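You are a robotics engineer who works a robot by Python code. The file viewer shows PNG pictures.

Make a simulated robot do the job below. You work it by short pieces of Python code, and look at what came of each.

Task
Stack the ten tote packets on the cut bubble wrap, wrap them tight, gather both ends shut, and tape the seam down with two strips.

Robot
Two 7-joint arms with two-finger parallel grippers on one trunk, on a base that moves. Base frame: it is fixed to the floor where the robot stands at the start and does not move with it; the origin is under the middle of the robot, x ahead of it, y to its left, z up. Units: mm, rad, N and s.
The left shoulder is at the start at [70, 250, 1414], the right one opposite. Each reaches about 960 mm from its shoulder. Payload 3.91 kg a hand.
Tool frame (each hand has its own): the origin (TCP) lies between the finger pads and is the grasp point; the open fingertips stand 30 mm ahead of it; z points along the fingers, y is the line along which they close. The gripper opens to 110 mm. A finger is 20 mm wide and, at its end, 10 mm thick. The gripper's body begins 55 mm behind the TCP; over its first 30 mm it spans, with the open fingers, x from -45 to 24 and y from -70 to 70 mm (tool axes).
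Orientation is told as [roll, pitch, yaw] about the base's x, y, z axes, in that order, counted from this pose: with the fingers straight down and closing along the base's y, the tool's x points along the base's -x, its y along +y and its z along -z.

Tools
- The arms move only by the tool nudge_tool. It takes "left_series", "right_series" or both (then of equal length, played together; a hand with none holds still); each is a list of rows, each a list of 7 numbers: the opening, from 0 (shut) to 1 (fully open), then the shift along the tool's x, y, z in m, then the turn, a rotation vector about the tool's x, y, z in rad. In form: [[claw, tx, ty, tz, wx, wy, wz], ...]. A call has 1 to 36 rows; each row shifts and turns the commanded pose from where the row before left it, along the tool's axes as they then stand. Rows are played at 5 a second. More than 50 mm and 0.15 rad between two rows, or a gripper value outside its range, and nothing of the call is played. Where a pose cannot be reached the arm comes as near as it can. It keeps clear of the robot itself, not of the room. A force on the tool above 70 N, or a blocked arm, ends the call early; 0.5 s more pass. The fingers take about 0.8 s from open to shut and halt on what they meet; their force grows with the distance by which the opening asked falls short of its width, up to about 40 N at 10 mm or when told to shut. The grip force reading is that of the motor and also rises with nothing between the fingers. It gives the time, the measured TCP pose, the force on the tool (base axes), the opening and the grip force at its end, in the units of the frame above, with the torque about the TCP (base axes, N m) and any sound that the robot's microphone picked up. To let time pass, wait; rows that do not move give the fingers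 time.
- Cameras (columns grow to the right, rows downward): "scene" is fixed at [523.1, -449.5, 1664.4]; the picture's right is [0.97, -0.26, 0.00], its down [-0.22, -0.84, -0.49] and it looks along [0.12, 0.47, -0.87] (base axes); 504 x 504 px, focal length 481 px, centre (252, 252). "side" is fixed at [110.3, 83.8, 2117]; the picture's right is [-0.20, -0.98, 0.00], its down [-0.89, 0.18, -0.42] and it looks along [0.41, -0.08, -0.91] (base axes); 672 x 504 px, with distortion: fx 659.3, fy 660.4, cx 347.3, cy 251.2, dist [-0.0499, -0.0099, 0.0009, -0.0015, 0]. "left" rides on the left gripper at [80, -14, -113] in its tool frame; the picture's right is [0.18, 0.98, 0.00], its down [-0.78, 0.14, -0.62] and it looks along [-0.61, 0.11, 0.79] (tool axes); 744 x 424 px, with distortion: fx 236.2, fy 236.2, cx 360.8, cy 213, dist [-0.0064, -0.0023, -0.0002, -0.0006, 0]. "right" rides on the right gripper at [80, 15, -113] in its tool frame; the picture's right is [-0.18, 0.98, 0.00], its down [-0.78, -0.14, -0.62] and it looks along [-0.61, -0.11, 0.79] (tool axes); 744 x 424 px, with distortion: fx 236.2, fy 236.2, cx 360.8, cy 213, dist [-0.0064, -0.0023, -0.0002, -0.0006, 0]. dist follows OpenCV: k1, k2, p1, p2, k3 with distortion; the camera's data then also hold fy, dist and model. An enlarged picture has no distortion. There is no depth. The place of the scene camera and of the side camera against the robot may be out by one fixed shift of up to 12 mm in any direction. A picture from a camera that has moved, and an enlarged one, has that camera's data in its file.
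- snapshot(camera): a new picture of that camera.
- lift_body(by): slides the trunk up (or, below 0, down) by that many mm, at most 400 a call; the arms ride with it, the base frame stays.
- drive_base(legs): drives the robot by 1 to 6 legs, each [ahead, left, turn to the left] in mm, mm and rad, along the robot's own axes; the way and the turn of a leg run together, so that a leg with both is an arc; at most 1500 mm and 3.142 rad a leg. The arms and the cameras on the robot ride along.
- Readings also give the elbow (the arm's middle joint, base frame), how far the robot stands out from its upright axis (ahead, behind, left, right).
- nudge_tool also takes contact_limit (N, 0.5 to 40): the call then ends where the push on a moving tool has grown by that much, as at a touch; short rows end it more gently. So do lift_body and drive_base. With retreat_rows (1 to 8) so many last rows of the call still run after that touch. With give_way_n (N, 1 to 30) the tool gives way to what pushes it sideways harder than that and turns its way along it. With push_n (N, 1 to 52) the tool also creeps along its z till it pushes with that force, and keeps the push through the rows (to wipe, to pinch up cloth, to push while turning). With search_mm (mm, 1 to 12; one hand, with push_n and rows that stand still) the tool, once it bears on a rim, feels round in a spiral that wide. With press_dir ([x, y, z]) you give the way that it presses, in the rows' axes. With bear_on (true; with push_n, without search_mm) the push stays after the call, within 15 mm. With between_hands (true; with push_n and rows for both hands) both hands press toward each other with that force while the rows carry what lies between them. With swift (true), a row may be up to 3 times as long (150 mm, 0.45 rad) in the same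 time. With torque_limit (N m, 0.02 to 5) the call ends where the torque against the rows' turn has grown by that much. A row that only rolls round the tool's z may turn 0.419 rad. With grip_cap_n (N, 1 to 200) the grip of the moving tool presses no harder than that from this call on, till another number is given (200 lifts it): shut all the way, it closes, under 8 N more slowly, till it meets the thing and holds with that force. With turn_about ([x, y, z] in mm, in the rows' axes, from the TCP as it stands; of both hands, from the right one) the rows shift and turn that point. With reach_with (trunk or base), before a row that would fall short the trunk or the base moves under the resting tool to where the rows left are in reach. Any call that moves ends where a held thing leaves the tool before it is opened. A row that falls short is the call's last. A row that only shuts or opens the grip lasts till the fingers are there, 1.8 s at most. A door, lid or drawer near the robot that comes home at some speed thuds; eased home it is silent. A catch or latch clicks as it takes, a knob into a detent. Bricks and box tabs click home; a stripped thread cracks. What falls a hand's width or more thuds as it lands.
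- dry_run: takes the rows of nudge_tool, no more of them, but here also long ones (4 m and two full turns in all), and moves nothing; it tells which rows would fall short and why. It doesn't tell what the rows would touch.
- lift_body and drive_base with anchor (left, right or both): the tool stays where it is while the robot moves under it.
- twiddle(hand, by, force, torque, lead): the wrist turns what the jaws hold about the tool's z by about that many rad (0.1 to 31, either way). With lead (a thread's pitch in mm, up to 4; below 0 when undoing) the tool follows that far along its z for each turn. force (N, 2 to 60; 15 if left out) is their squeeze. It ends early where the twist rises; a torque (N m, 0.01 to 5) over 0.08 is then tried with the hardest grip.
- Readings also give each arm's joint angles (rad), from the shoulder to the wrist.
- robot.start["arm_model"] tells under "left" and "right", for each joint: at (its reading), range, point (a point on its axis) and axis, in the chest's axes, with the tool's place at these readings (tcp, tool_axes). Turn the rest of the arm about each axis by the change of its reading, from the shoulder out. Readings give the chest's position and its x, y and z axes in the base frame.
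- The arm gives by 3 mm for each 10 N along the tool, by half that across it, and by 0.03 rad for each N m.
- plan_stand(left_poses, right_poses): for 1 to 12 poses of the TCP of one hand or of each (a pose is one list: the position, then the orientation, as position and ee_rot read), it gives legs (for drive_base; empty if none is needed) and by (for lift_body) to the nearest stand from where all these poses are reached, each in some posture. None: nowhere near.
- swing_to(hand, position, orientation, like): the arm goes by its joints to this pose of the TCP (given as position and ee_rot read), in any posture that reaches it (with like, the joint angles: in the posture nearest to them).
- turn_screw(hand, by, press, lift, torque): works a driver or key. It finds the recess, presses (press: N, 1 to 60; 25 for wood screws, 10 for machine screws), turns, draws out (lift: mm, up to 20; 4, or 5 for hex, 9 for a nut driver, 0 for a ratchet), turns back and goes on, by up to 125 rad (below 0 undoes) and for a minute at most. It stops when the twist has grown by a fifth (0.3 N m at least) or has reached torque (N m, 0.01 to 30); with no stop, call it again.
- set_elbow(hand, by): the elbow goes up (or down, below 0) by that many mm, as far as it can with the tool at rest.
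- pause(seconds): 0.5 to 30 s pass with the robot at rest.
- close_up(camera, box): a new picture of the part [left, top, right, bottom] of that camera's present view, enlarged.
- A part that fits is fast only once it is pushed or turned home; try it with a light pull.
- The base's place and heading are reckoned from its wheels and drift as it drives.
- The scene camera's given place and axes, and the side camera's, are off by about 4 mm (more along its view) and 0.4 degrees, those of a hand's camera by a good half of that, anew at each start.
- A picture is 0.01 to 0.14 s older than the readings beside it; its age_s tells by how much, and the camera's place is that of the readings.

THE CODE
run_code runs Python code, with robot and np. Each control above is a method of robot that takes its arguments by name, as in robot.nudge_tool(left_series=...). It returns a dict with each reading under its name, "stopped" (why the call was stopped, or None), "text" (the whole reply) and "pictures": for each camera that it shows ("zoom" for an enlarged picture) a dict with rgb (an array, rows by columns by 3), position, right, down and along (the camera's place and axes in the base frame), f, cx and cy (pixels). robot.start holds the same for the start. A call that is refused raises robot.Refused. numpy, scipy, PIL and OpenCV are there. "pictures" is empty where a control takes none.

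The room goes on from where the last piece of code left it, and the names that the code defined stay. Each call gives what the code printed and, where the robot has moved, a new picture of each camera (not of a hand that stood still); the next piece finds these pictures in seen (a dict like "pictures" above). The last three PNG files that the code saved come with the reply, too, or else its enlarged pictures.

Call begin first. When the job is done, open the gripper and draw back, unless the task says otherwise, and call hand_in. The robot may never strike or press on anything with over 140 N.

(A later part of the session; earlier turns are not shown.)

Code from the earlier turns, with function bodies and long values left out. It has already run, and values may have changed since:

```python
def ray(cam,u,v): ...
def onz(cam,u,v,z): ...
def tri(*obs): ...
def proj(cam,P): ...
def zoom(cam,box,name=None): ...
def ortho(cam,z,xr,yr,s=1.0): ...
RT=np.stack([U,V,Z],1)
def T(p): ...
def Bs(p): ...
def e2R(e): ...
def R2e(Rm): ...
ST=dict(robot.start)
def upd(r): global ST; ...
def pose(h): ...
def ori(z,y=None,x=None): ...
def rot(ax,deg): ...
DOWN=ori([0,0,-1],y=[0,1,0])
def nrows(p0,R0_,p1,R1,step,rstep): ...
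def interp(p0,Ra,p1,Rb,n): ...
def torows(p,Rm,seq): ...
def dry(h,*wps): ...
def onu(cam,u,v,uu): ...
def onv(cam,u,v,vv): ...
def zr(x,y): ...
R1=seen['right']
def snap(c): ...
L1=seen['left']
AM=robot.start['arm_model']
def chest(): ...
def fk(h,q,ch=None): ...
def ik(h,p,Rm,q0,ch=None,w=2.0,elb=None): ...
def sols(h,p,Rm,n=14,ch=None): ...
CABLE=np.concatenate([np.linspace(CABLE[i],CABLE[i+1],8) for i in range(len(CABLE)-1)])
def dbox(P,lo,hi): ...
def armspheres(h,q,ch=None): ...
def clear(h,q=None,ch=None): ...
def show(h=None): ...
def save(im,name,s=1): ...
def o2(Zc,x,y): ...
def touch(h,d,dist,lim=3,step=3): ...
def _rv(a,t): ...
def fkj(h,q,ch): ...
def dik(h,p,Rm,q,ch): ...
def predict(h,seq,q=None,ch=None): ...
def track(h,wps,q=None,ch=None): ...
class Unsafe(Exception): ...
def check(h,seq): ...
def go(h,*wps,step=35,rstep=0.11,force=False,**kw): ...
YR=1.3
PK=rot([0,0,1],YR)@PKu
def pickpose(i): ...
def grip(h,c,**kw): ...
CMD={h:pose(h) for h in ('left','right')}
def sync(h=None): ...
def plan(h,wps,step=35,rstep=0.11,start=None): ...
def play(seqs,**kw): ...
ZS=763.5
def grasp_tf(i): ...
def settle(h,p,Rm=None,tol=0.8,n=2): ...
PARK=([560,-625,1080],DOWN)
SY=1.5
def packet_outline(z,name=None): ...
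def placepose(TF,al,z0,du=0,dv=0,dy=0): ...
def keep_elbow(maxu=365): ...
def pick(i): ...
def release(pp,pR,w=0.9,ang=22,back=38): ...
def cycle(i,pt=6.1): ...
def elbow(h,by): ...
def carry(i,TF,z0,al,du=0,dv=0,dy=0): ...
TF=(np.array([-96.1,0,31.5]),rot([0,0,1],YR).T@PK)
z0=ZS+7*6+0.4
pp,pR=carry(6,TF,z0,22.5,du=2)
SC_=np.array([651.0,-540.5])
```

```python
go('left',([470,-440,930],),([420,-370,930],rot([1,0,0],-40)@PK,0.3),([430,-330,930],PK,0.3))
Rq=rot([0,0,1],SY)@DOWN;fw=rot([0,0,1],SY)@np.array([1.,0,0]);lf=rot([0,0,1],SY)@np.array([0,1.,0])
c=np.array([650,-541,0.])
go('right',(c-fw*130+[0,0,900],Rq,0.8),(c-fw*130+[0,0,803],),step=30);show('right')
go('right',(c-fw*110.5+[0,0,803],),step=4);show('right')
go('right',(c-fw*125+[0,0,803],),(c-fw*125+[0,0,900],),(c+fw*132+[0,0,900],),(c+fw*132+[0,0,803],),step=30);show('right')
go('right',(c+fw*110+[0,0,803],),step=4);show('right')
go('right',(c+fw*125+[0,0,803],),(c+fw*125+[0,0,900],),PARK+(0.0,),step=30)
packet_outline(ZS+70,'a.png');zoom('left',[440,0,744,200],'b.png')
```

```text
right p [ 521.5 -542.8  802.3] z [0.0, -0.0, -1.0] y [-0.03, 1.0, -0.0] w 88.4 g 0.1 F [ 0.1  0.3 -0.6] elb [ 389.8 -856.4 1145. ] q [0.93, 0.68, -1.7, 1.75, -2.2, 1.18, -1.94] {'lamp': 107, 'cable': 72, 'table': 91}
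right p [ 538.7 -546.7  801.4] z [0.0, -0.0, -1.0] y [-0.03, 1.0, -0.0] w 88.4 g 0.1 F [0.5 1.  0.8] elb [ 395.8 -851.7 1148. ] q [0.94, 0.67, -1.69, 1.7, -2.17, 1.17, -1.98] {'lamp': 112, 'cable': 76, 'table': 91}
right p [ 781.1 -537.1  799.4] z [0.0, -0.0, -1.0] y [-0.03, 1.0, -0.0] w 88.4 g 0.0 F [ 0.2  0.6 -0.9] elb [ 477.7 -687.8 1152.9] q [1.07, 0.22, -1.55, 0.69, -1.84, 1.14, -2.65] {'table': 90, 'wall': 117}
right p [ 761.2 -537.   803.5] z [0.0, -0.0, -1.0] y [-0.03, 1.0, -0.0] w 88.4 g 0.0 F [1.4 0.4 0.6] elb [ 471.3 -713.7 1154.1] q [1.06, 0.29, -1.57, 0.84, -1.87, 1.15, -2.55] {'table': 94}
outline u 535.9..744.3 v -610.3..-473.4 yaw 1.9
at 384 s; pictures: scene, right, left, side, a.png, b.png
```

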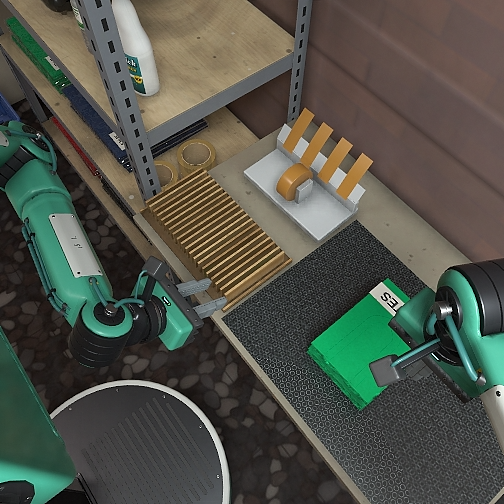

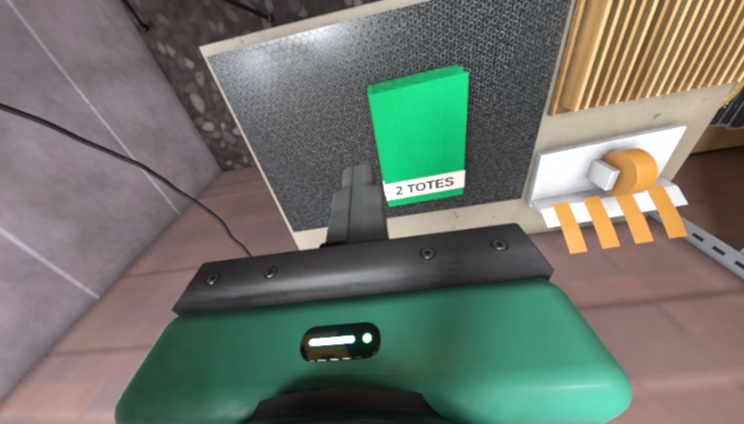

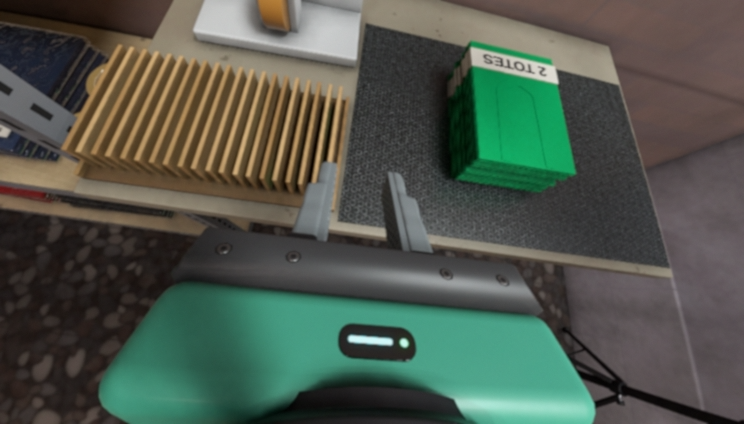

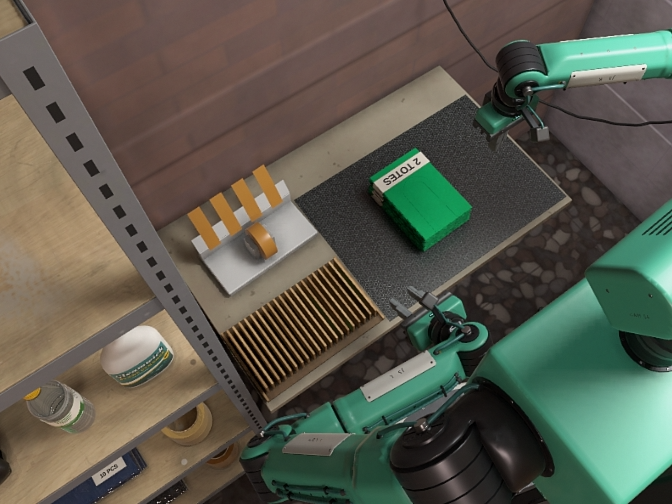

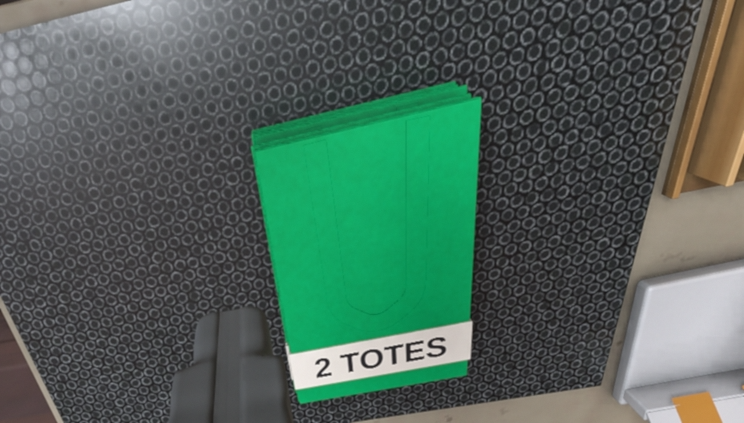

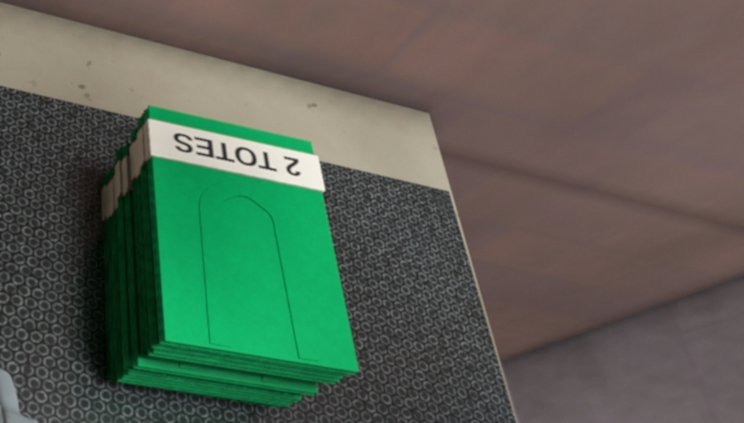

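```python
Rv=ori([0.25,-0.75,-0.6],x=[0,0,-1])
w=[([470,-340,960],),([560,-350,900],rot([0,0,1],-45)@PK),([640,-400,870],rot([0,0,1],-80)@PK)]
track('left',w)
Rv=ori([0.45,-0.85,-0.2],x=[0,0,1])
w=[([470,-350,950],),([590,-400,850],Rv)]
track('left',w)
```

```text
[ 470. -340.  960.] err 0.0 [0.57, 0.42, -1.56, 2.17, -0.4, -1.75, -1.64] elb [ 336.7   24.7 1027.2] wr [ 313.9 -342.9 1068.3] {'shelf': 93}
   [ 560. -350.  900.] err 0.0 [0.87, 0.64, -1.71, 1.93, -0.12, -0.69, -1.89] elb [ 387.4  103.9 1126.2] wr [ 447.6 -242.5 1009.1] {'shelf': 36}
   [ 640. -400.  870.] err 0.0 [1.25, 0.39, -2.11, 1.42, 0.13, 0.15, -2.06] elb [ 489.8   13.3 1213.6] wr [ 609.6 -247.4  979.1] {'shelf': -59, 'table': 111}
   [ 470. -350.  950.] err 0.0 [0.56, 0.4, -1.56, 2.13, -0.41, -1.74, -1.63] elb [ 335.9   15.3 1022.5] wr [ 313.9 -352.9 1058.3] {'shelf': 94}
   [ 590. -400.  850.] err 0.2 [0.76, 0.51, -1.68, 1.48, -1.89, -0.32, -0.38] elb [ 380.    57.5 1079.3] wr [ 503.  -235.6  888.7] {'shelf': 34, 'table': 58}
at 384 s; pictures: none, as the robot has not moved
```

```python
elbow('left',-20)
go('left',([470,-350,950],),([570,-395,870],Rv));show('left')
Zs=zoom('left',[200,20,520,200]);save(Zs,'a.png',2)
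```

```text
left p [ 570.4 -397.4  868.7] z [0.46, -0.86, -0.2] y [-0.88, -0.47, 0.0] w 32.5 g 0.1 F [-0.8 -0.5 -0.4] elb [244.1  39.7 990.3] q [0.27, 0.45, -0.98, 1.6, -1.24, 0.19, -1.45] {'shelf': 118, 'table': 78}
at 388 s; pictures: scene, left, side, a.png
```

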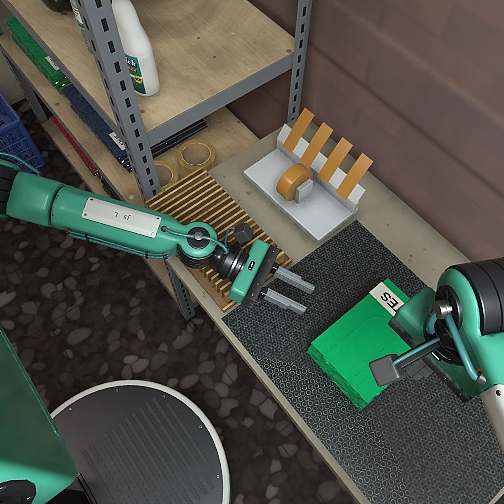

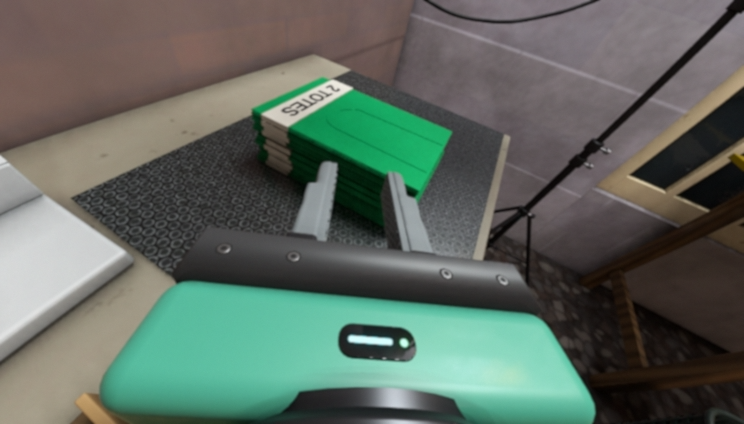

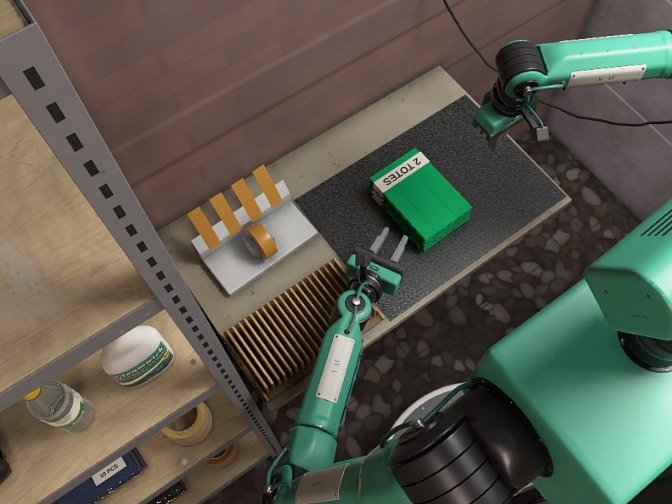

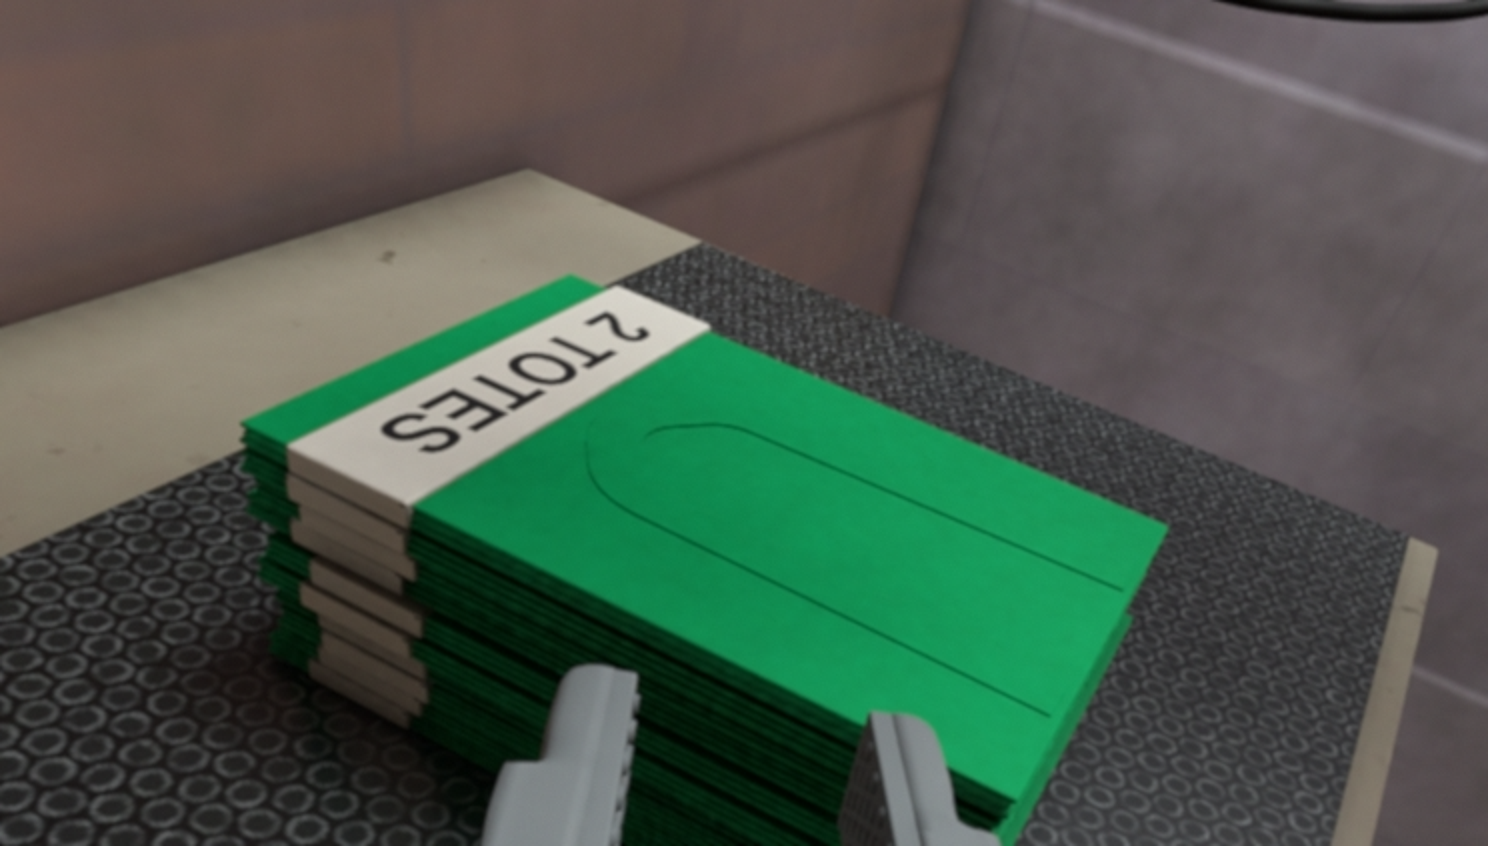

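```python
for n,px,z in [('NL',(1015,797),833),('NR',(1168,526),833),('FL',(243,421),833),('FR',(572,274),833),('6NR',(1132,620),805),('1FL',(270,655),766),('sNR',(1409,537),762),('sFR',(702,242),762)]: print(n,T(onz(*o2(Zs,*px),z)))
go('left',([520,-350,920],))
go('right',(c-fw*130+[0,0,900],Rq,0.8),(c-fw*130+[0,0,803],),step=30)
go('right',(c-fw*106+[0,0,803],),step=4);show('right')
go('right',(c-fw*125+[0,0,803],),(c-fw*125+[0,0,900],),(c+fw*132+[0,0,900],),(c+fw*132+[0,0,804],),step=30)
go('right',(c+fw*108+[0,0,803],),step=4);show('right')
go('right',(c+fw*125+[0,0,803],),(c+fw*125+[0,0,900],),PARK+(0.0,),step=30)
go('left',([570,-395,870],))
Zs=zoom('left',[200,20,520,200]);save(Zs,'a.png',2)
packet_outline(ZS+70,'b.png')
```

```text
NL [ 549.7 -476.3  833. ]
NR [ 553.8 -609.2  833. ]
FL [ 742.4 -469.6  833. ]
FR [ 747.4 -602.2  833. ]
6NR [ 550.4 -607.3  805. ]
1FL [ 745.9 -467.9  766. ]
sNR [ 469.1 -852.8  762. ]
sFR [ 840.1 -847.7  762. ]
right p [ 543.2 -543.   804.6] z [-0.0, 0.0, -1.0] y [-0.03, 1.0, 0.0] w 88.1 g 0.1 F [-0.6  0.6  0.1] elb [ 400.9 -849.  1148.8] q [0.96, 0.66, -1.69, 1.7, -2.15, 1.17, -1.99] {'lamp': 117, 'cable': 80, 'table': 94}
right p [ 759.4 -537.3  801.1] z [-0.0, 0.0, -1.0] y [-0.03, 1.0, 0.0] w 88.1 g 0.5 F [ 0.3  0.2 -0.3] elb [ 473.6 -719.9 1155.2] q [1.07, 0.3, -1.57, 0.86, -1.86, 1.14, -2.55] {'table': 93}
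outline u 534.1..741.5 v -611.1..-473.9 yaw 1.9
at 405 s; pictures: scene, right, side, a.png, b.png
```

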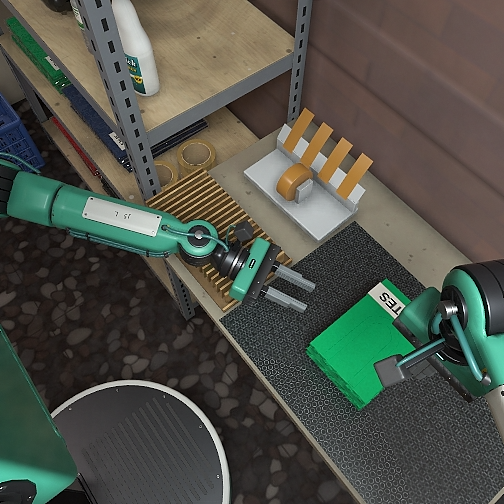

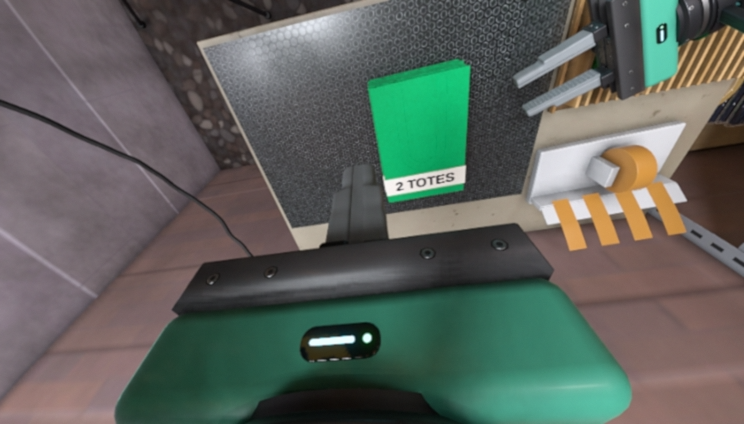

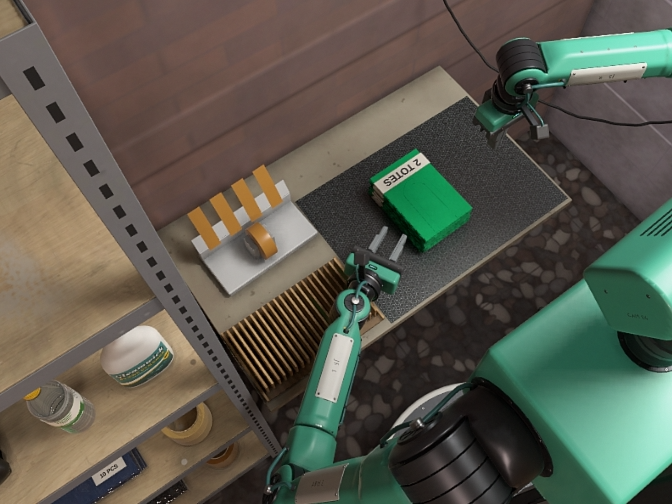

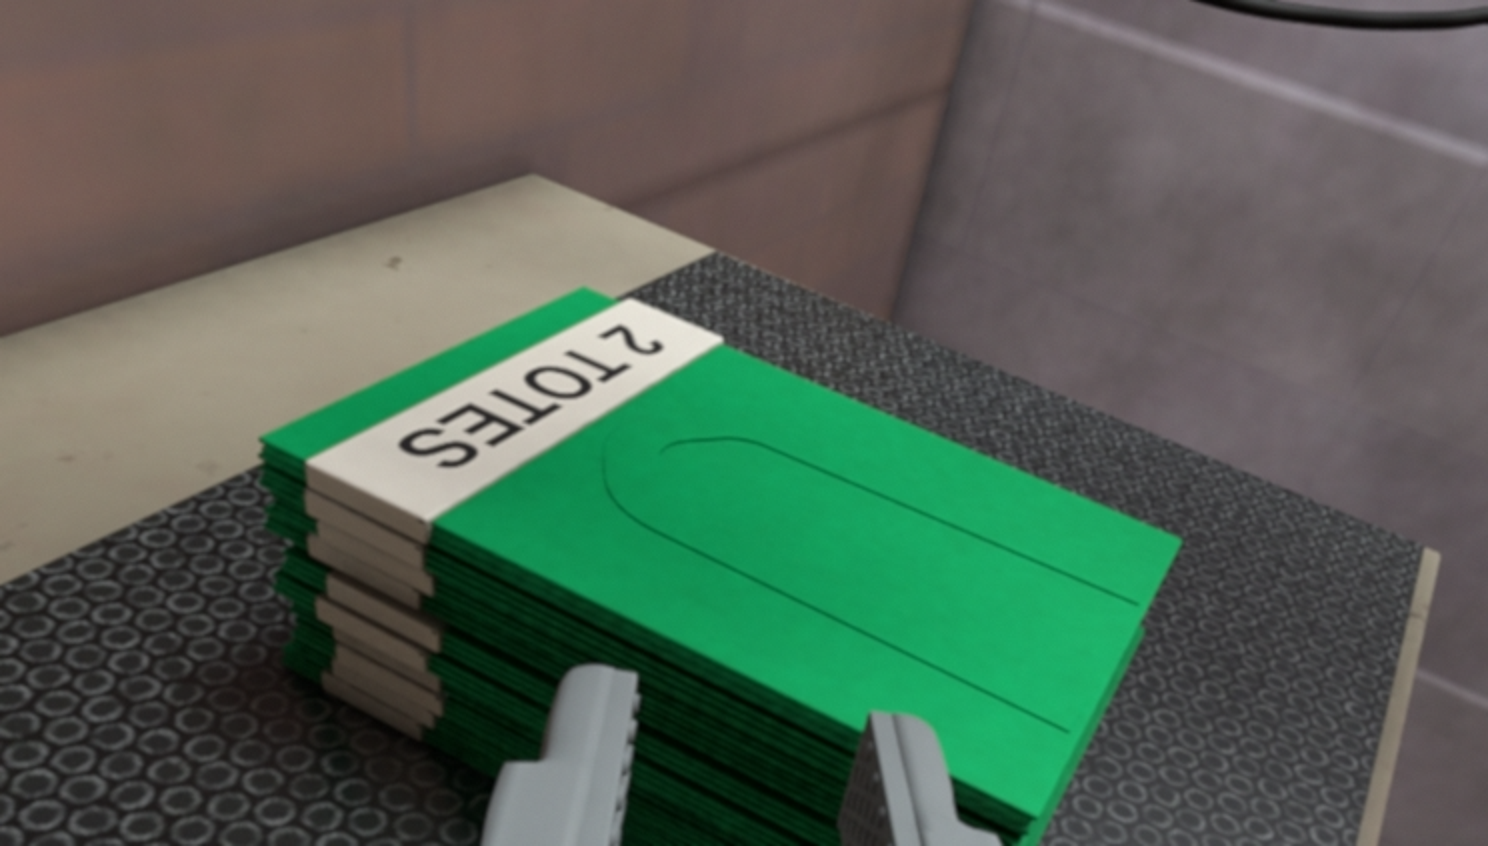

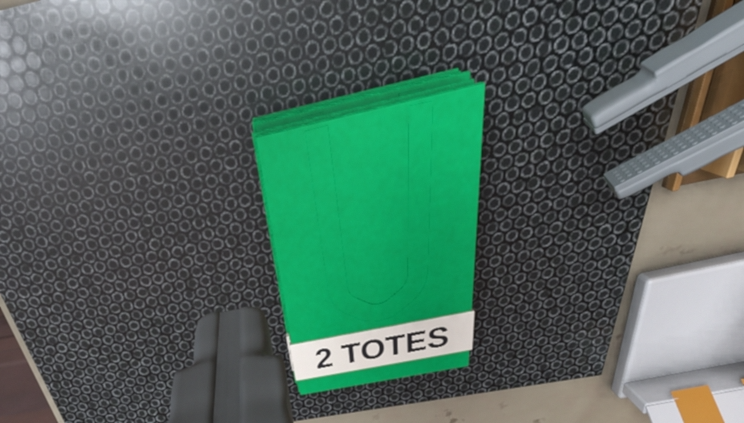

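```python
go('left',([520,-350,920],),([430,-330,900],PK))
go('right',([680,-560,900],Rq,0.8),(c+fw*130+[0,0,900],),(c+fw*130+[0,0,804],),step=30)
go('right',(c+fw*58+[0,0,804],),step=6);show('right')
PARK=([520,-625,1080],DOWN)
go('right',(c+fw*78+[0,0,804],),(c+fw*78+[0,0,900],),PARK+(0.0,),step=30);show('right')
Zs=zoom('left',[330,60,744,300]);save(Zs,'a.png',2)
```

```text
right p [ 709.5 -538.8  804.1] z [-0.0, 0.0, -1.0] y [-0.02, 1.0, 0.0] w 88.1 g 0.3 F [ 1.3 -0.4 -0.6] elb [ 455.5 -763.1 1150.6] q [1.05, 0.42, -1.6, 1.13, -1.92, 1.15, -2.38] {'table': 93}
right p [ 519.5 -626.2 1080. ] z [0.0, -0.0, -1.0] y [0.0, 1.0, -0.0] w 0.0 g 31.1 F [ 0.2  0.7 -0.4] elb [ 344.8 -955.8 1286.1] q [1.32, 1.04, -1.48, 2.19, -1.76, 1.54, -2.0] {'lamp': 40, 'cable': 118}
at 419 s; pictures: scene, right, left, side, a.png
```

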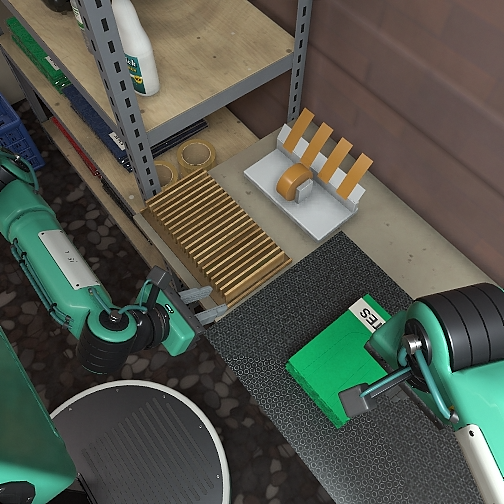

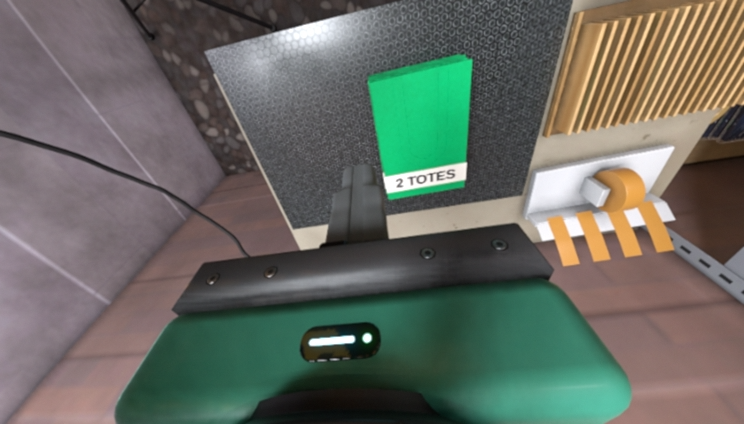

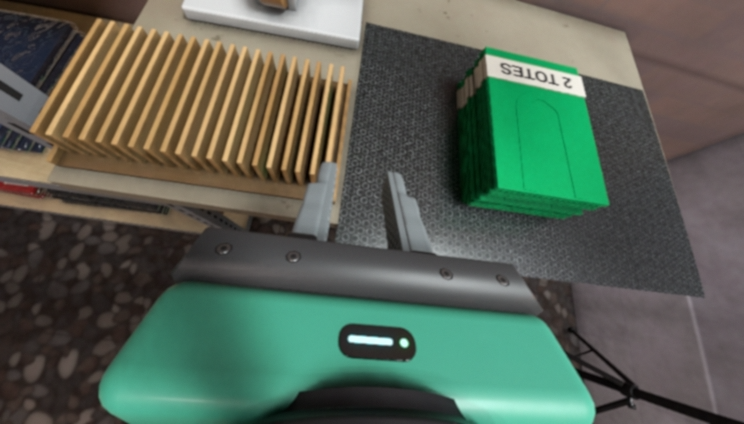

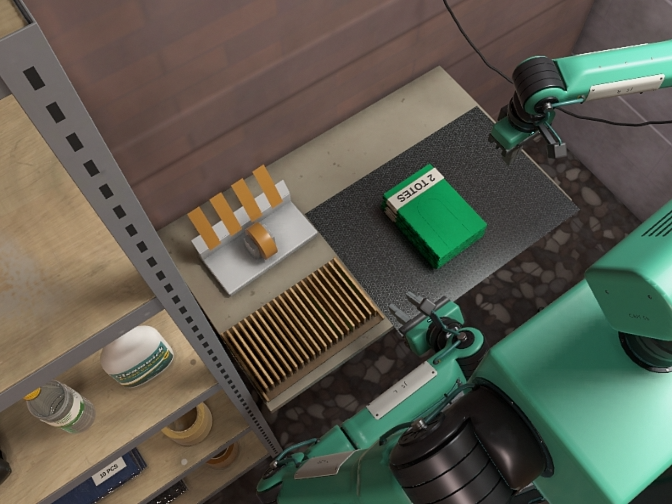

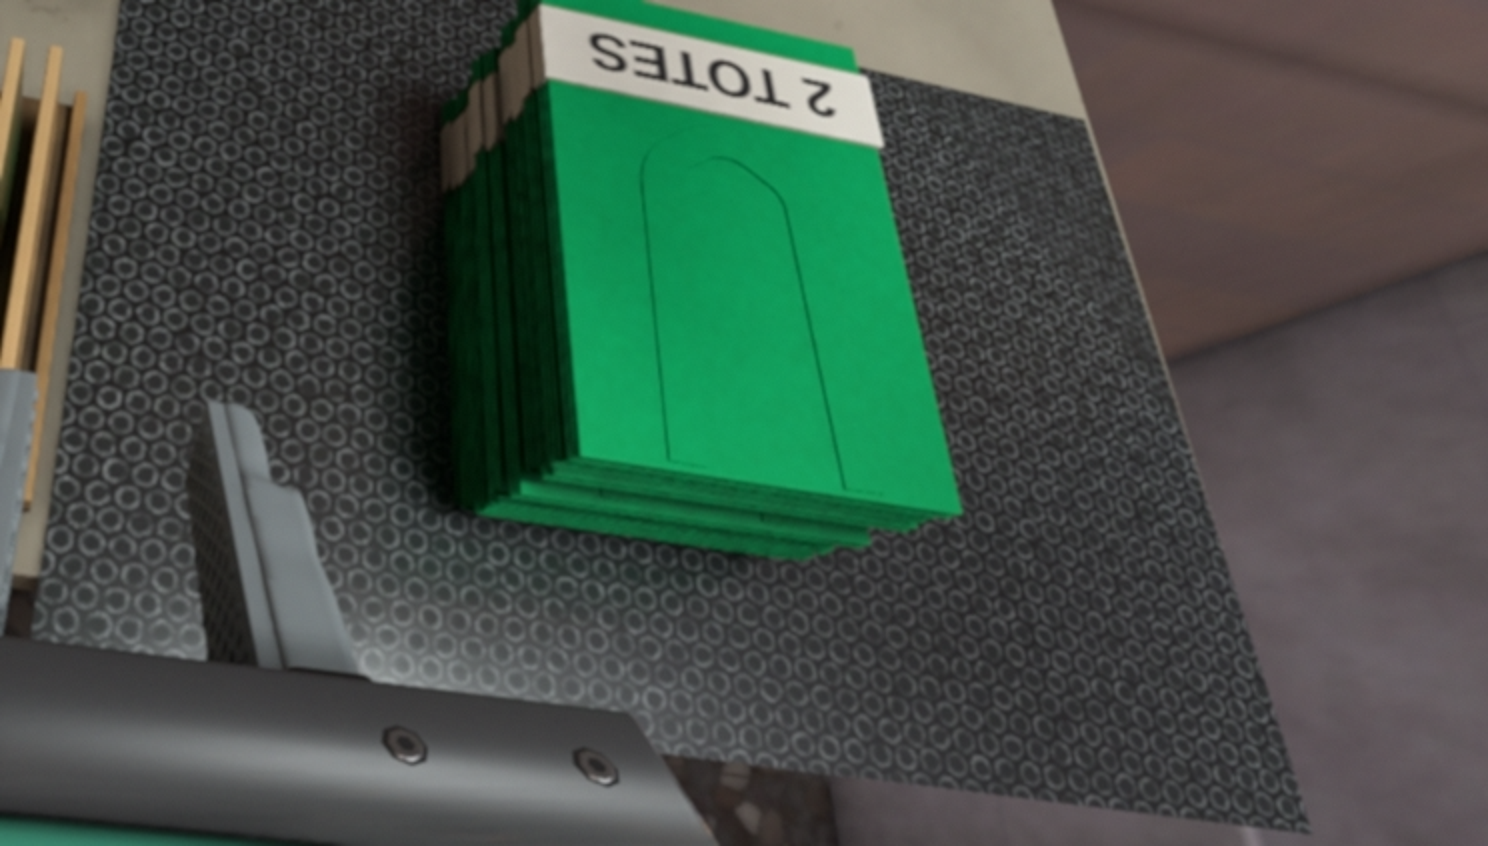

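```python
Rp=seen['right']
p,e=tri(o2(Zs,1309,831),(Rp,205,52));print('NR',T(p),e)
print('FR',T(onz(Rp,294,228,762)),'FL',T(onz(Rp,520,196,762)),'L: FL',T(onz(seen['left'],367,23,762)),'FR',T(onz(seen['left'],643,92,762)))
for n,px in dict(NL=(581,456),NR=(962,515),FR=(852,47)).items(): print('stack',n,T(onz(*o2(Zs,*px),833)))
def swing_pred(h,dz,q=None,ch=None):
    ch=ch or chest();q=np.array(ST[h+'_joint angles'] if q is None else q);P,Q,pts,J=fkj(h,q,ch);z0=pts[3][2];cm={}
    for it in range(200):
        _,_,pts,J=fkj(h,q,ch)
        if (pts[3][2]-z0-dz)*np.sign(dz)>=0: break
        n=np.linalg.svd(J)[2][-1];d=fkj(h,q+n*0.01,ch)[2][3][2]-pts[3][2]
        if abs(d)<0.05: break
        q=dik(h,P,Q,q+n*0.05*np.sign(d*dz),ch)[0]
        for k,v in clear(h,q,ch).items(): cm[k]=min(v,cm.get(k,999))
    print('  swing',np.round(q,2).tolist(),'elb',pts[3],cm);return q
def pitched(deg,up=False):
    a=np.radians(deg);return ori([np.sin(a),0,-np.cos(a)],x=[1,0,1] if up else [-1,0,-1])
q=track('right',[([560,-560,960],pitched(30))])
q=swing_pred('right',-150,q)
q=track('right',[([590,-720,900],),([590,-817,830],),([590,-817,793],),([590,-720,990],),([590,-470,880],)],q)
```

```text
NR [ 424.7 -849.7  762. ] [1.0, 1.0]
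FR [ 788.1 -841.7  762. ] FL [ 787.1 -319.   762. ] L: FL [ 782.5 -318.   762. ] FR [ 789.7 -845.7  762. ]
stack NL [ 494.4 -474.6  833. ]
stack NR [ 498.5 -607.5  833. ]
stack FR [ 693.6 -601.9  833. ]
   [ 560. -560.  960.] err 0.0 [1.07, 0.86, -1.65, 2.16, -2.64, 1.3, -1.66] elb [ 372.3 -910.1 1202.7] wr [ 465.  -560.  1124.5] {'lamp': 39, 'cable': 68}
  swing [0.4, 0.69, -0.85, 2.16, -2.81, 1.53, -2.15] elb [ 266.7 -864.3 1051.3] {'lamp': 24, 'cable': 24}
   [ 590. -720.  900.] err 0.0 [0.28, 0.99, -0.74, 1.95, -2.62, 1.07, -2.31] elb [ 207.8 -947.3 1120.5] wr [ 495.  -719.9 1064.5] {'lamp': -40, 'cable': 27}
   [ 590. -817.  830.] err 0.0 [0.21, 1.06, -0.75, 1.7, -2.52, 0.76, -2.45] elb [ 186.9 -963.2 1139.4] wr [ 495.  -816.9  994.6] {'lamp': -56, 'cable': 23, 'table': 103}
   [ 590. -817.  793.] err 0.0 [0.2, 1.0, -0.76, 1.61, -2.56, 0.7, -2.47] elb [ 189.2 -950.1 1119. ] wr [ 495.  -816.9  957.5] {'lamp': -49, 'cable': 28, 'table': 66}
   [ 590. -720.  990.] err 0.0 [0.37, 1.07, -0.68, 2.1, -2.48, 1.23, -2.31] elb [ 217.9 -966.  1156. ] wr [ 495.  -719.9 1154.5] {'lamp': -60, 'cable': 12, 'table': 94}
   [ 590. -470.  880.] err 0.1 [0.76, 0.56, -1.42, 1.87, -2.81, 1.35, -1.78] elb [ 374.6 -817.6 1088.8] wr [ 495.  -470.  1044.5] {'lamp': -40, 'cable': 17}
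at 419 s; pictures: none, as the robot has not moved
```

```python
def scan(h,p,Rm,q0=None,ch=None,every=5):
    ch=ch or chest();p=np.array(p,float)
    q=np.array(ST[h+'_joint angles'] if q0 is None else q0);P,Q,_,_=fkj(h,q,ch)
    for a,b in interp(P,Q,p,Rm,nrows(P,Q,p,Rm,40,0.15)): q,e,pts=dik(h,a,b,q,ch)
    res=[];rg=np.array(AM[h]['range'])
    for sg in (1,-1):
        qq=q.copy();nprev=None;l=[]
        for it in range(70):
            J=fkj(h,qq,ch)[3];n=np.linalg.svd(J)[2][-1]
            n=n*(sg if nprev is None else np.sign(n@nprev));nprev=n
            q2=qq+0.08*n
            if ((q2<rg[:,0]+0.03)|(q2>rg[:,1]-0.03)).any(): break
            qq,e,pts=dik(h,p,Rm,q2,ch);l.append((qq,e,pts))
        res=l[::-1] if sg==1 else res+l
    for qq,e,pts in res[::every]: print('  ',np.round(qq,2).tolist(),'e%.0f'%e,'elb',pts[3],clear(h,qq,ch))
    return res
res=scan('right',[605,-817,793],pitched(30))
```

```text
[1.23, 1.03, -2.2, 1.58, -2.81, 0.43, -1.56] e0 elb [ 333.7 -955.2 1252.7] {'lamp': 15, 'cable': 32, 'table': 66}
   [1.05, 1.08, -1.95, 1.58, -2.71, 0.47, -1.78] e0 elb [ 306.  -963.9 1229.8] {'lamp': -20, 'cable': 30, 'table': 66}
   [0.86, 1.1, -1.67, 1.58, -2.64, 0.52, -1.98] e0 elb [ 279.9 -967.7 1205.8] {'lamp': -48, 'cable': 17, 'table': 66}
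   [0.61, 1.09, -1.33, 1.58, -2.58, 0.58, -2.18] e0 elb [ 249.6 -966.1 1174.9] {'lamp': -59, 'cable': 9, 'table': 66}
   [0.4, 1.05, -1.04, 1.58, -2.55, 0.64, -2.34] e0 elb [ 223.8 -958.7 1145.5] {'lamp': -51, 'cable': 12, 'table': 66}
   [0.22, 0.97, -0.75, 1.58, -2.53, 0.72, -2.52] e0 elb [ 196.8 -942.8 1110.4] {'lamp': -35, 'cable': 32, 'table': 66}
   [0.08, 0.85, -0.47, 1.58, -2.55, 0.81, -2.71] e0 elb [ 169.9 -913.4 1068.6] {'lamp': -5, 'cable': 32, 'table': 66}
   [-0.0, 0.68, -0.22, 1.58, -2.59, 0.92, -2.93] e0 elb [ 148.8 -866.6 1023.4] {'lamp': 50, 'cable': 32, 'table': 66}
at 419 s; pictures: none, as the robot has not moved
```

```python
def plane(cam,a,b):
    o,d1=ray(cam,*a);_,d2=ray(cam,*b);n=np.cross(d1,d2);n/=np.linalg.norm(n);return T(n),T(n)@T(o)
Ps=[plane(L1,(287,131),(155,120)),plane(R1,(125,292),(0,245)),plane(L1,(185,0),(140,72)),plane(R1,(200,108),(0,85))]
x,res_,_,_=np.linalg.lstsq(np.array([p[0] for p in Ps]),np.array([p[1] for p in Ps]),rcond=None);print('softbox corner',x,res_)
for x_ in ([0,-1,0],[0,1,0]):
    print(x_);Rg=ori([np.cos(0.5),-np.sin(0.5),0],x=x_)
    sols('right',[425,-815,762],Rg,10)
```

```text
softbox corner [-168.6 -779.5 1355.7] [13.]
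[0, -1, 0]
    [0.25, 0.87, -1.62, 1.47, 2.12, 1.7, -2.18] elb [ 196.4 -913.8 1074.1] wr [ 258.3 -723.9  761.9]
    [-0.28, 0.72, -0.75, 1.47, -1.47, -1.29, 0.83] elb [  58.5 -872.6 1036.4] wr [ 258.3 -723.8  762.1]
    [-0.46, 0.45, -0.28, 1.47, 1.32, 0.96, -2.29] elb [ -13.4 -788.7 1005.5] wr [ 258.2 -723.9  761.9]
    [-0.44, -0.06, 0.35, 1.47, -2.84, -0.55, 1.41] elb [ -23.2 -601.8  969.7] wr [ 258.3 -723.8  762. ]
    [-0.35, -0.24, 0.61, 1.47, -0.3, 0.55, -1.31] elb [  13.6 -534.3  965.7] wr [ 258.2 -723.9  762. ]
    [-0.35, -0.24, 0.61, 1.47, 2.84, -0.55, 1.84] elb [  13.9 -533.9  965.7] wr [ 258.3 -723.8  762. ]
    [-0.21, -0.38, 0.88, 1.47, 2.38, -0.65, 2.15] elb [  64.2 -484.6  967.8] wr [ 258.3 -723.8  761.9]
    [0.65, -0.38, 2.27, 1.47, 1.26, -1.5, 2.38] elb [ 349.8 -485.8 1030.7] wr [ 258.3 -723.8  761.9]
[0, 1, 0]
    [-0.1, 0.82, -1.08, 1.47, 1.86, 1.47, 0.86] elb [ 112.8 -900.7 1053.4] wr [ 258.2 -724.   762. ]
    [-0.49, 0.12, 0.13, 1.47, 0.75, 0.65, 1.11] elb [ -37.2 -668.3  978.7] wr [ 258.2 -724.   762. ]
    [-0.44, -0.06, 0.35, 1.47, -2.84, -0.55, -1.73] elb [ -23.2 -601.8  969.8] wr [ 258.3 -723.9  762. ]
    [-0.43, -0.09, 0.39, 1.47, 0.2, 0.54, 1.48] elb [ -18.6 -590.   968.6] wr [ 258.2 -724.   762. ]
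    [-0.42, -0.13, 0.44, 1.47, 0.08, 0.53, 1.56] elb [ -12.3 -576.1  967.5] wr [ 258.2 -724.   762. ]
    [-0.37, -0.2, 0.55, 1.47, -0.17, 0.54, 1.74] elb [   3.7 -548.2  966. ] wr [ 258.2 -724.   762. ]
    [-0.34, -0.26, 0.63, 1.47, -0.35, 0.56, 1.87] elb [  17.8 -529.   965.6] wr [ 258.2 -724.   762. ]
at 419 s; pictures: none, as the robot has not moved
```

```python
def clear(h,q=None,ch=None):
    P,r=armspheres(h,ST[h+'_joint angles'] if q is None else q,ch)
    d={}
    d['shelf']=min((dbox(P,[498,10,0],[540,48,1800])-r).min(),(dbox(P,[498,10,900],[940,1000,946])-r).min(),(dbox(P,[498,10,1325],[940,1000,1375])-r).min())
    sb=np.maximum(P@np.array([0.43,0.875,-0.225])+1060,P[:,0]-150)
    d['lamp']=min((dbox(P,[130,-1100,1080],[262,-975,1215])-r).min(),(sb-r).min())
    d['cable']=(np.linalg.norm(P[:,None]-CABLE[None],axis=2)-r[:,None]).min()
    d['table']=(dbox(P,[450,-850,720],[950,0,760])-r).min()
    d['wall']=(945-P[:,0]-r).min()
    return {k:int(v) for k,v in d.items() if v<120}
def jpath(h,q0,q1,ch=None):
    cm={};ps=[]
    for s in np.linspace(0,1,21):
        q=np.array(q0)+(np.array(q1)-q0)*s;ps.append(fk(h,q,ch)[0])
        for k,v in clear(h,q,ch).items(): cm[k]=min(v,cm.get(k,999))
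    print('  jpath',cm,'tcp range',np.min(ps,0),np.max(ps,0))
go('left',([420,-200,950],PK))
q=track('right',[([580,-470,1020],DOWN),([600,-440,1000],ori([0.55,0.45,-0.7],x=[-0.7,0,-0.7]))])
q=swing_pred('right',-110,q)
Rt=ori([0.8,0.3,-0.5],x=[0,1,0])
q1,e,pts=ik('right',np.array([560,-500,950.]),Rt,[0.0,0.4,-0.5,2.2,0.2,-0.6,0.5]);print(np.round(q1,2).tolist(),e,pts[3],pts[5]);jpath('right',q,q1)
```

```text
[ 580. -470. 1020.] err 0.0 [1.26, 0.57, -1.54, 1.87, -1.86, 1.52, -1.84] elb [ 462.7 -820.6 1234.2] wr [ 580. -470. 1210.] {'lamp': 60}
   [ 600. -440. 1000.] err 0.0 [1.02, 0.75, -1.53, 2.07, -2.68, 0.89, -1.78] elb [ 392.6 -878.7 1179.2] wr [ 495.2 -525.7 1133.3] {'cable': 78, 'lamp': 92}
  swing [0.57, 0.64, -0.99, 2.07, -2.64, 1.07, -2.2] elb [ 319.3 -844.8 1065.7] {'lamp': 70, 'cable': 46}
[-0.27, -0.19, -0.06, 2.14, 0.24, -0.92, 1.25] 0.0014616771792465377 [  47.6 -540.1  955.6] [ 406.5 -557.7 1045.9]
  jpath {'lamp': 74, 'cable': 66} tcp range [ 537.6 -519.6  950. ] [ 637.7 -317.5 1222.9]
at 421 s; pictures: scene, left, side
```

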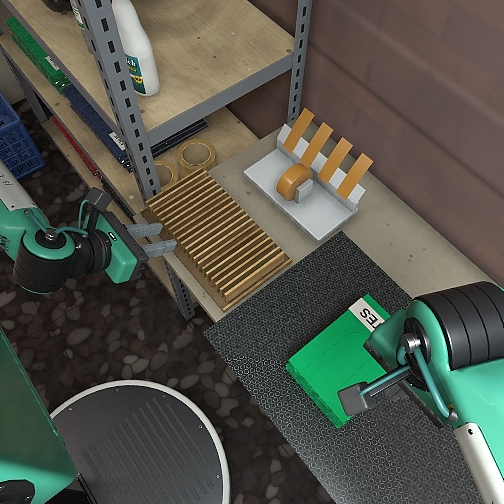

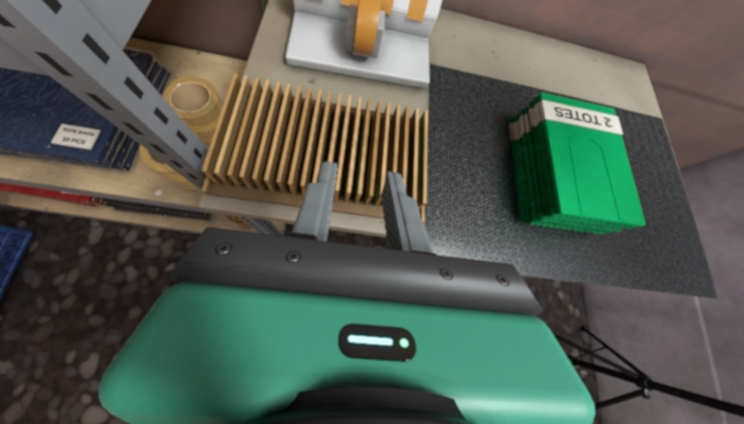

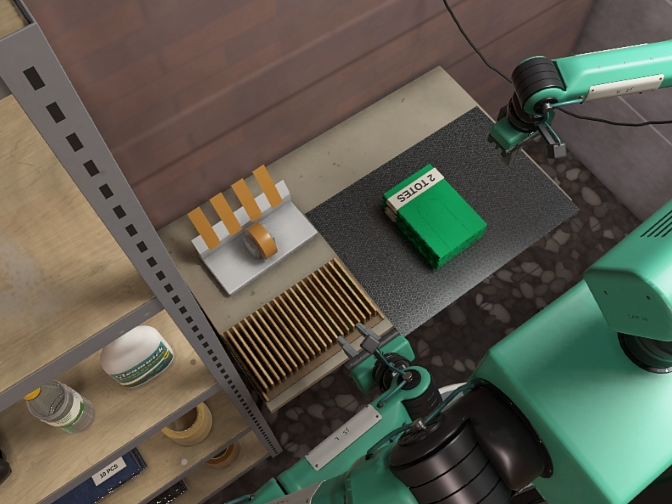

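```python
def swing(h,p,Rm,like):
    r=upd(robot.swing_to(hand=h,position=list(map(float,Bs(p))),orientation=list(map(float,R2e(RT@Rm))),like=list(map(float,like))))
    extra=[l for l in r['text'].split('\n') if not any(l.startswith(k) for k in ('t:','left_','right_','trunk','robot x','stands','chest','at ','stops so','left joints allow','right joints allow'))]
    if extra: print('MSG',extra)
    sync(h);return r
go('right',([580,-470,1020],DOWN),([600,-440,1030],ori([0.55,0.6,-0.45],x=[-0.5,0,-0.85])));show('right')
elbow('right',-110);show('right')
q0=ST['right_joint angles']
q1=np.array([0.15,0.42,-0.62,2.1,0.1,-0.45,1.0])
p1,R1_,pts=fk('right',q1);print(p1,R1_.round(2).tolist(),pts[3],pts[5]);jpath('right',q0,q1)
```

```text
right p [ 599.6 -440.4 1027.6] z [0.59, 0.65, -0.49] y [-0.56, 0.76, 0.33] w 0.0 g 31.3 F [-0.4 -1.2 -0.5] elb [ 343.6 -903.8 1160.3] q [0.86, 0.84, -1.39, 2.1, -2.83, 0.58, -1.96] {'lamp': 41, 'cable': 36}
right p [ 599.6 -440.2 1027.6] z [0.59, 0.65, -0.48] y [-0.56, 0.76, 0.33] w 0.0 g 31.0 F [-0.1  0.1  0.3] elb [ 272.4 -859.8 1053.5] q [0.42, 0.68, -0.84, 2.1, -2.56, 0.75, -2.52] {'lamp': 50, 'cable': 76}
[ 610.3 -416.4 1081.3] [[-0.4, -0.44, 0.8], [0.47, 0.66, 0.59], [-0.79, 0.62, -0.06]] [ 202.8 -771.6  975.8] [ 457.4 -528.7 1092.1]
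  jpath {'lamp': 50, 'cable': 76} tcp range [ 547.8 -441.3 1029.8] [ 615.  -372.7 1165. ]
at 427 s; pictures: scene, right, side
```

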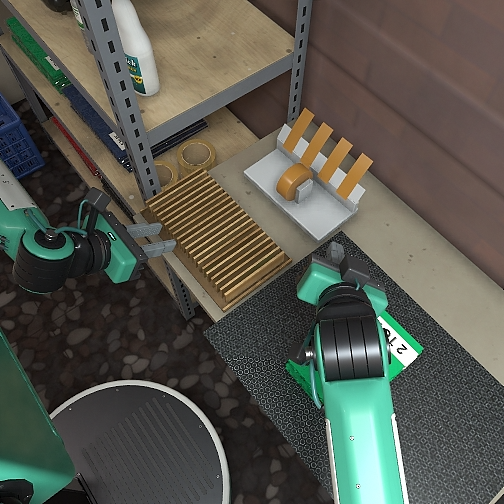

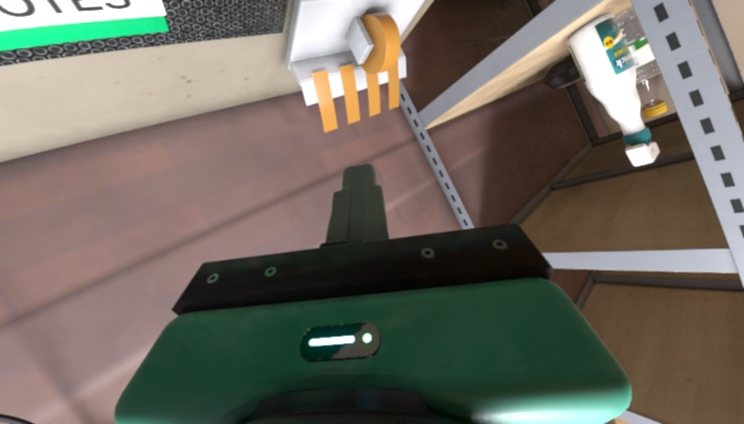

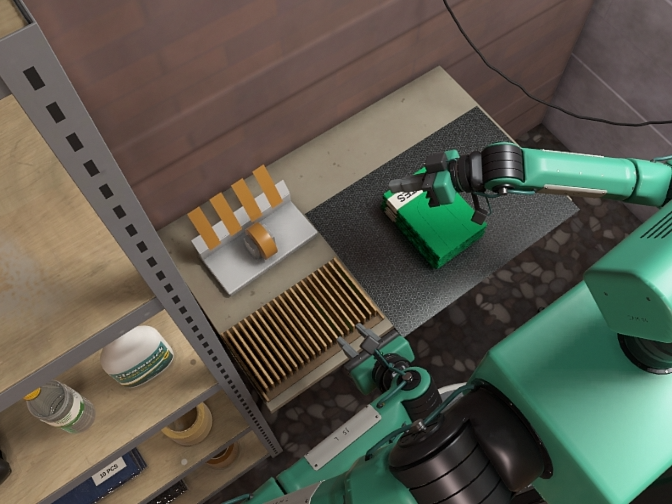

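```python
ZT1=zoom('right',[270,10,430,150]);save(ZT1,'a.png',2)
swing('right',p1,R1_,q1);show('right')
Rg=ori([np.cos(0.35),-np.sin(0.35),0],x=[0,1,0])
w=[([480,-620,980],ori([0.9,0,-0.3],x=[0,1,-0.5])),([370,-740,860],Rg),([370,-800,762],),([425,-815,762],)]
q=track('right',w)
```

```text
right p [ 609.3 -416.8 1081. ] z [0.8, 0.59, -0.06] y [-0.44, 0.65, 0.62] w 0.0 g 30.9 F [-0.2 -0.4 -0.1] elb [ 244.2 -823.5 1013.5] q [0.29, 0.58, -0.82, 2.11, -0.23, -0.47, 1.49] {'lamp': 95}
   [ 480. -620.  980.] err 0.0 [-0.53, 0.39, -0.22, 2.33, -0.51, -0.62, 1.89] elb [ -39.4 -765.9 1008.3] wr [ 299.8 -620.1 1040.2] {'lamp': 78}
   [ 370. -740.  860.] err 0.1 [-0.65, -0.34, 0.46, 1.88, -0.49, 0.47, 2.05] elb [ -85.  -493.1 1026.9] wr [ 191.5 -675.   860.1] {'lamp': 94}
   [ 370. -800.  762.] err 0.0 [-0.49, -0.21, 0.58, 1.5, -0.43, 0.67, 2.02] elb [ -37.5 -545.9  983.7] wr [ 191.5 -735.   762. ] {}
   [ 425. -815.  762.] err 0.0 [-0.39, -0.16, 0.57, 1.45, -0.44, 0.59, 2.02] elb [  -1.3 -564.2  965.5] wr [ 246.5 -750.   762. ] {'table': 69}
at 432 s; pictures: scene, right, side, a.png
```

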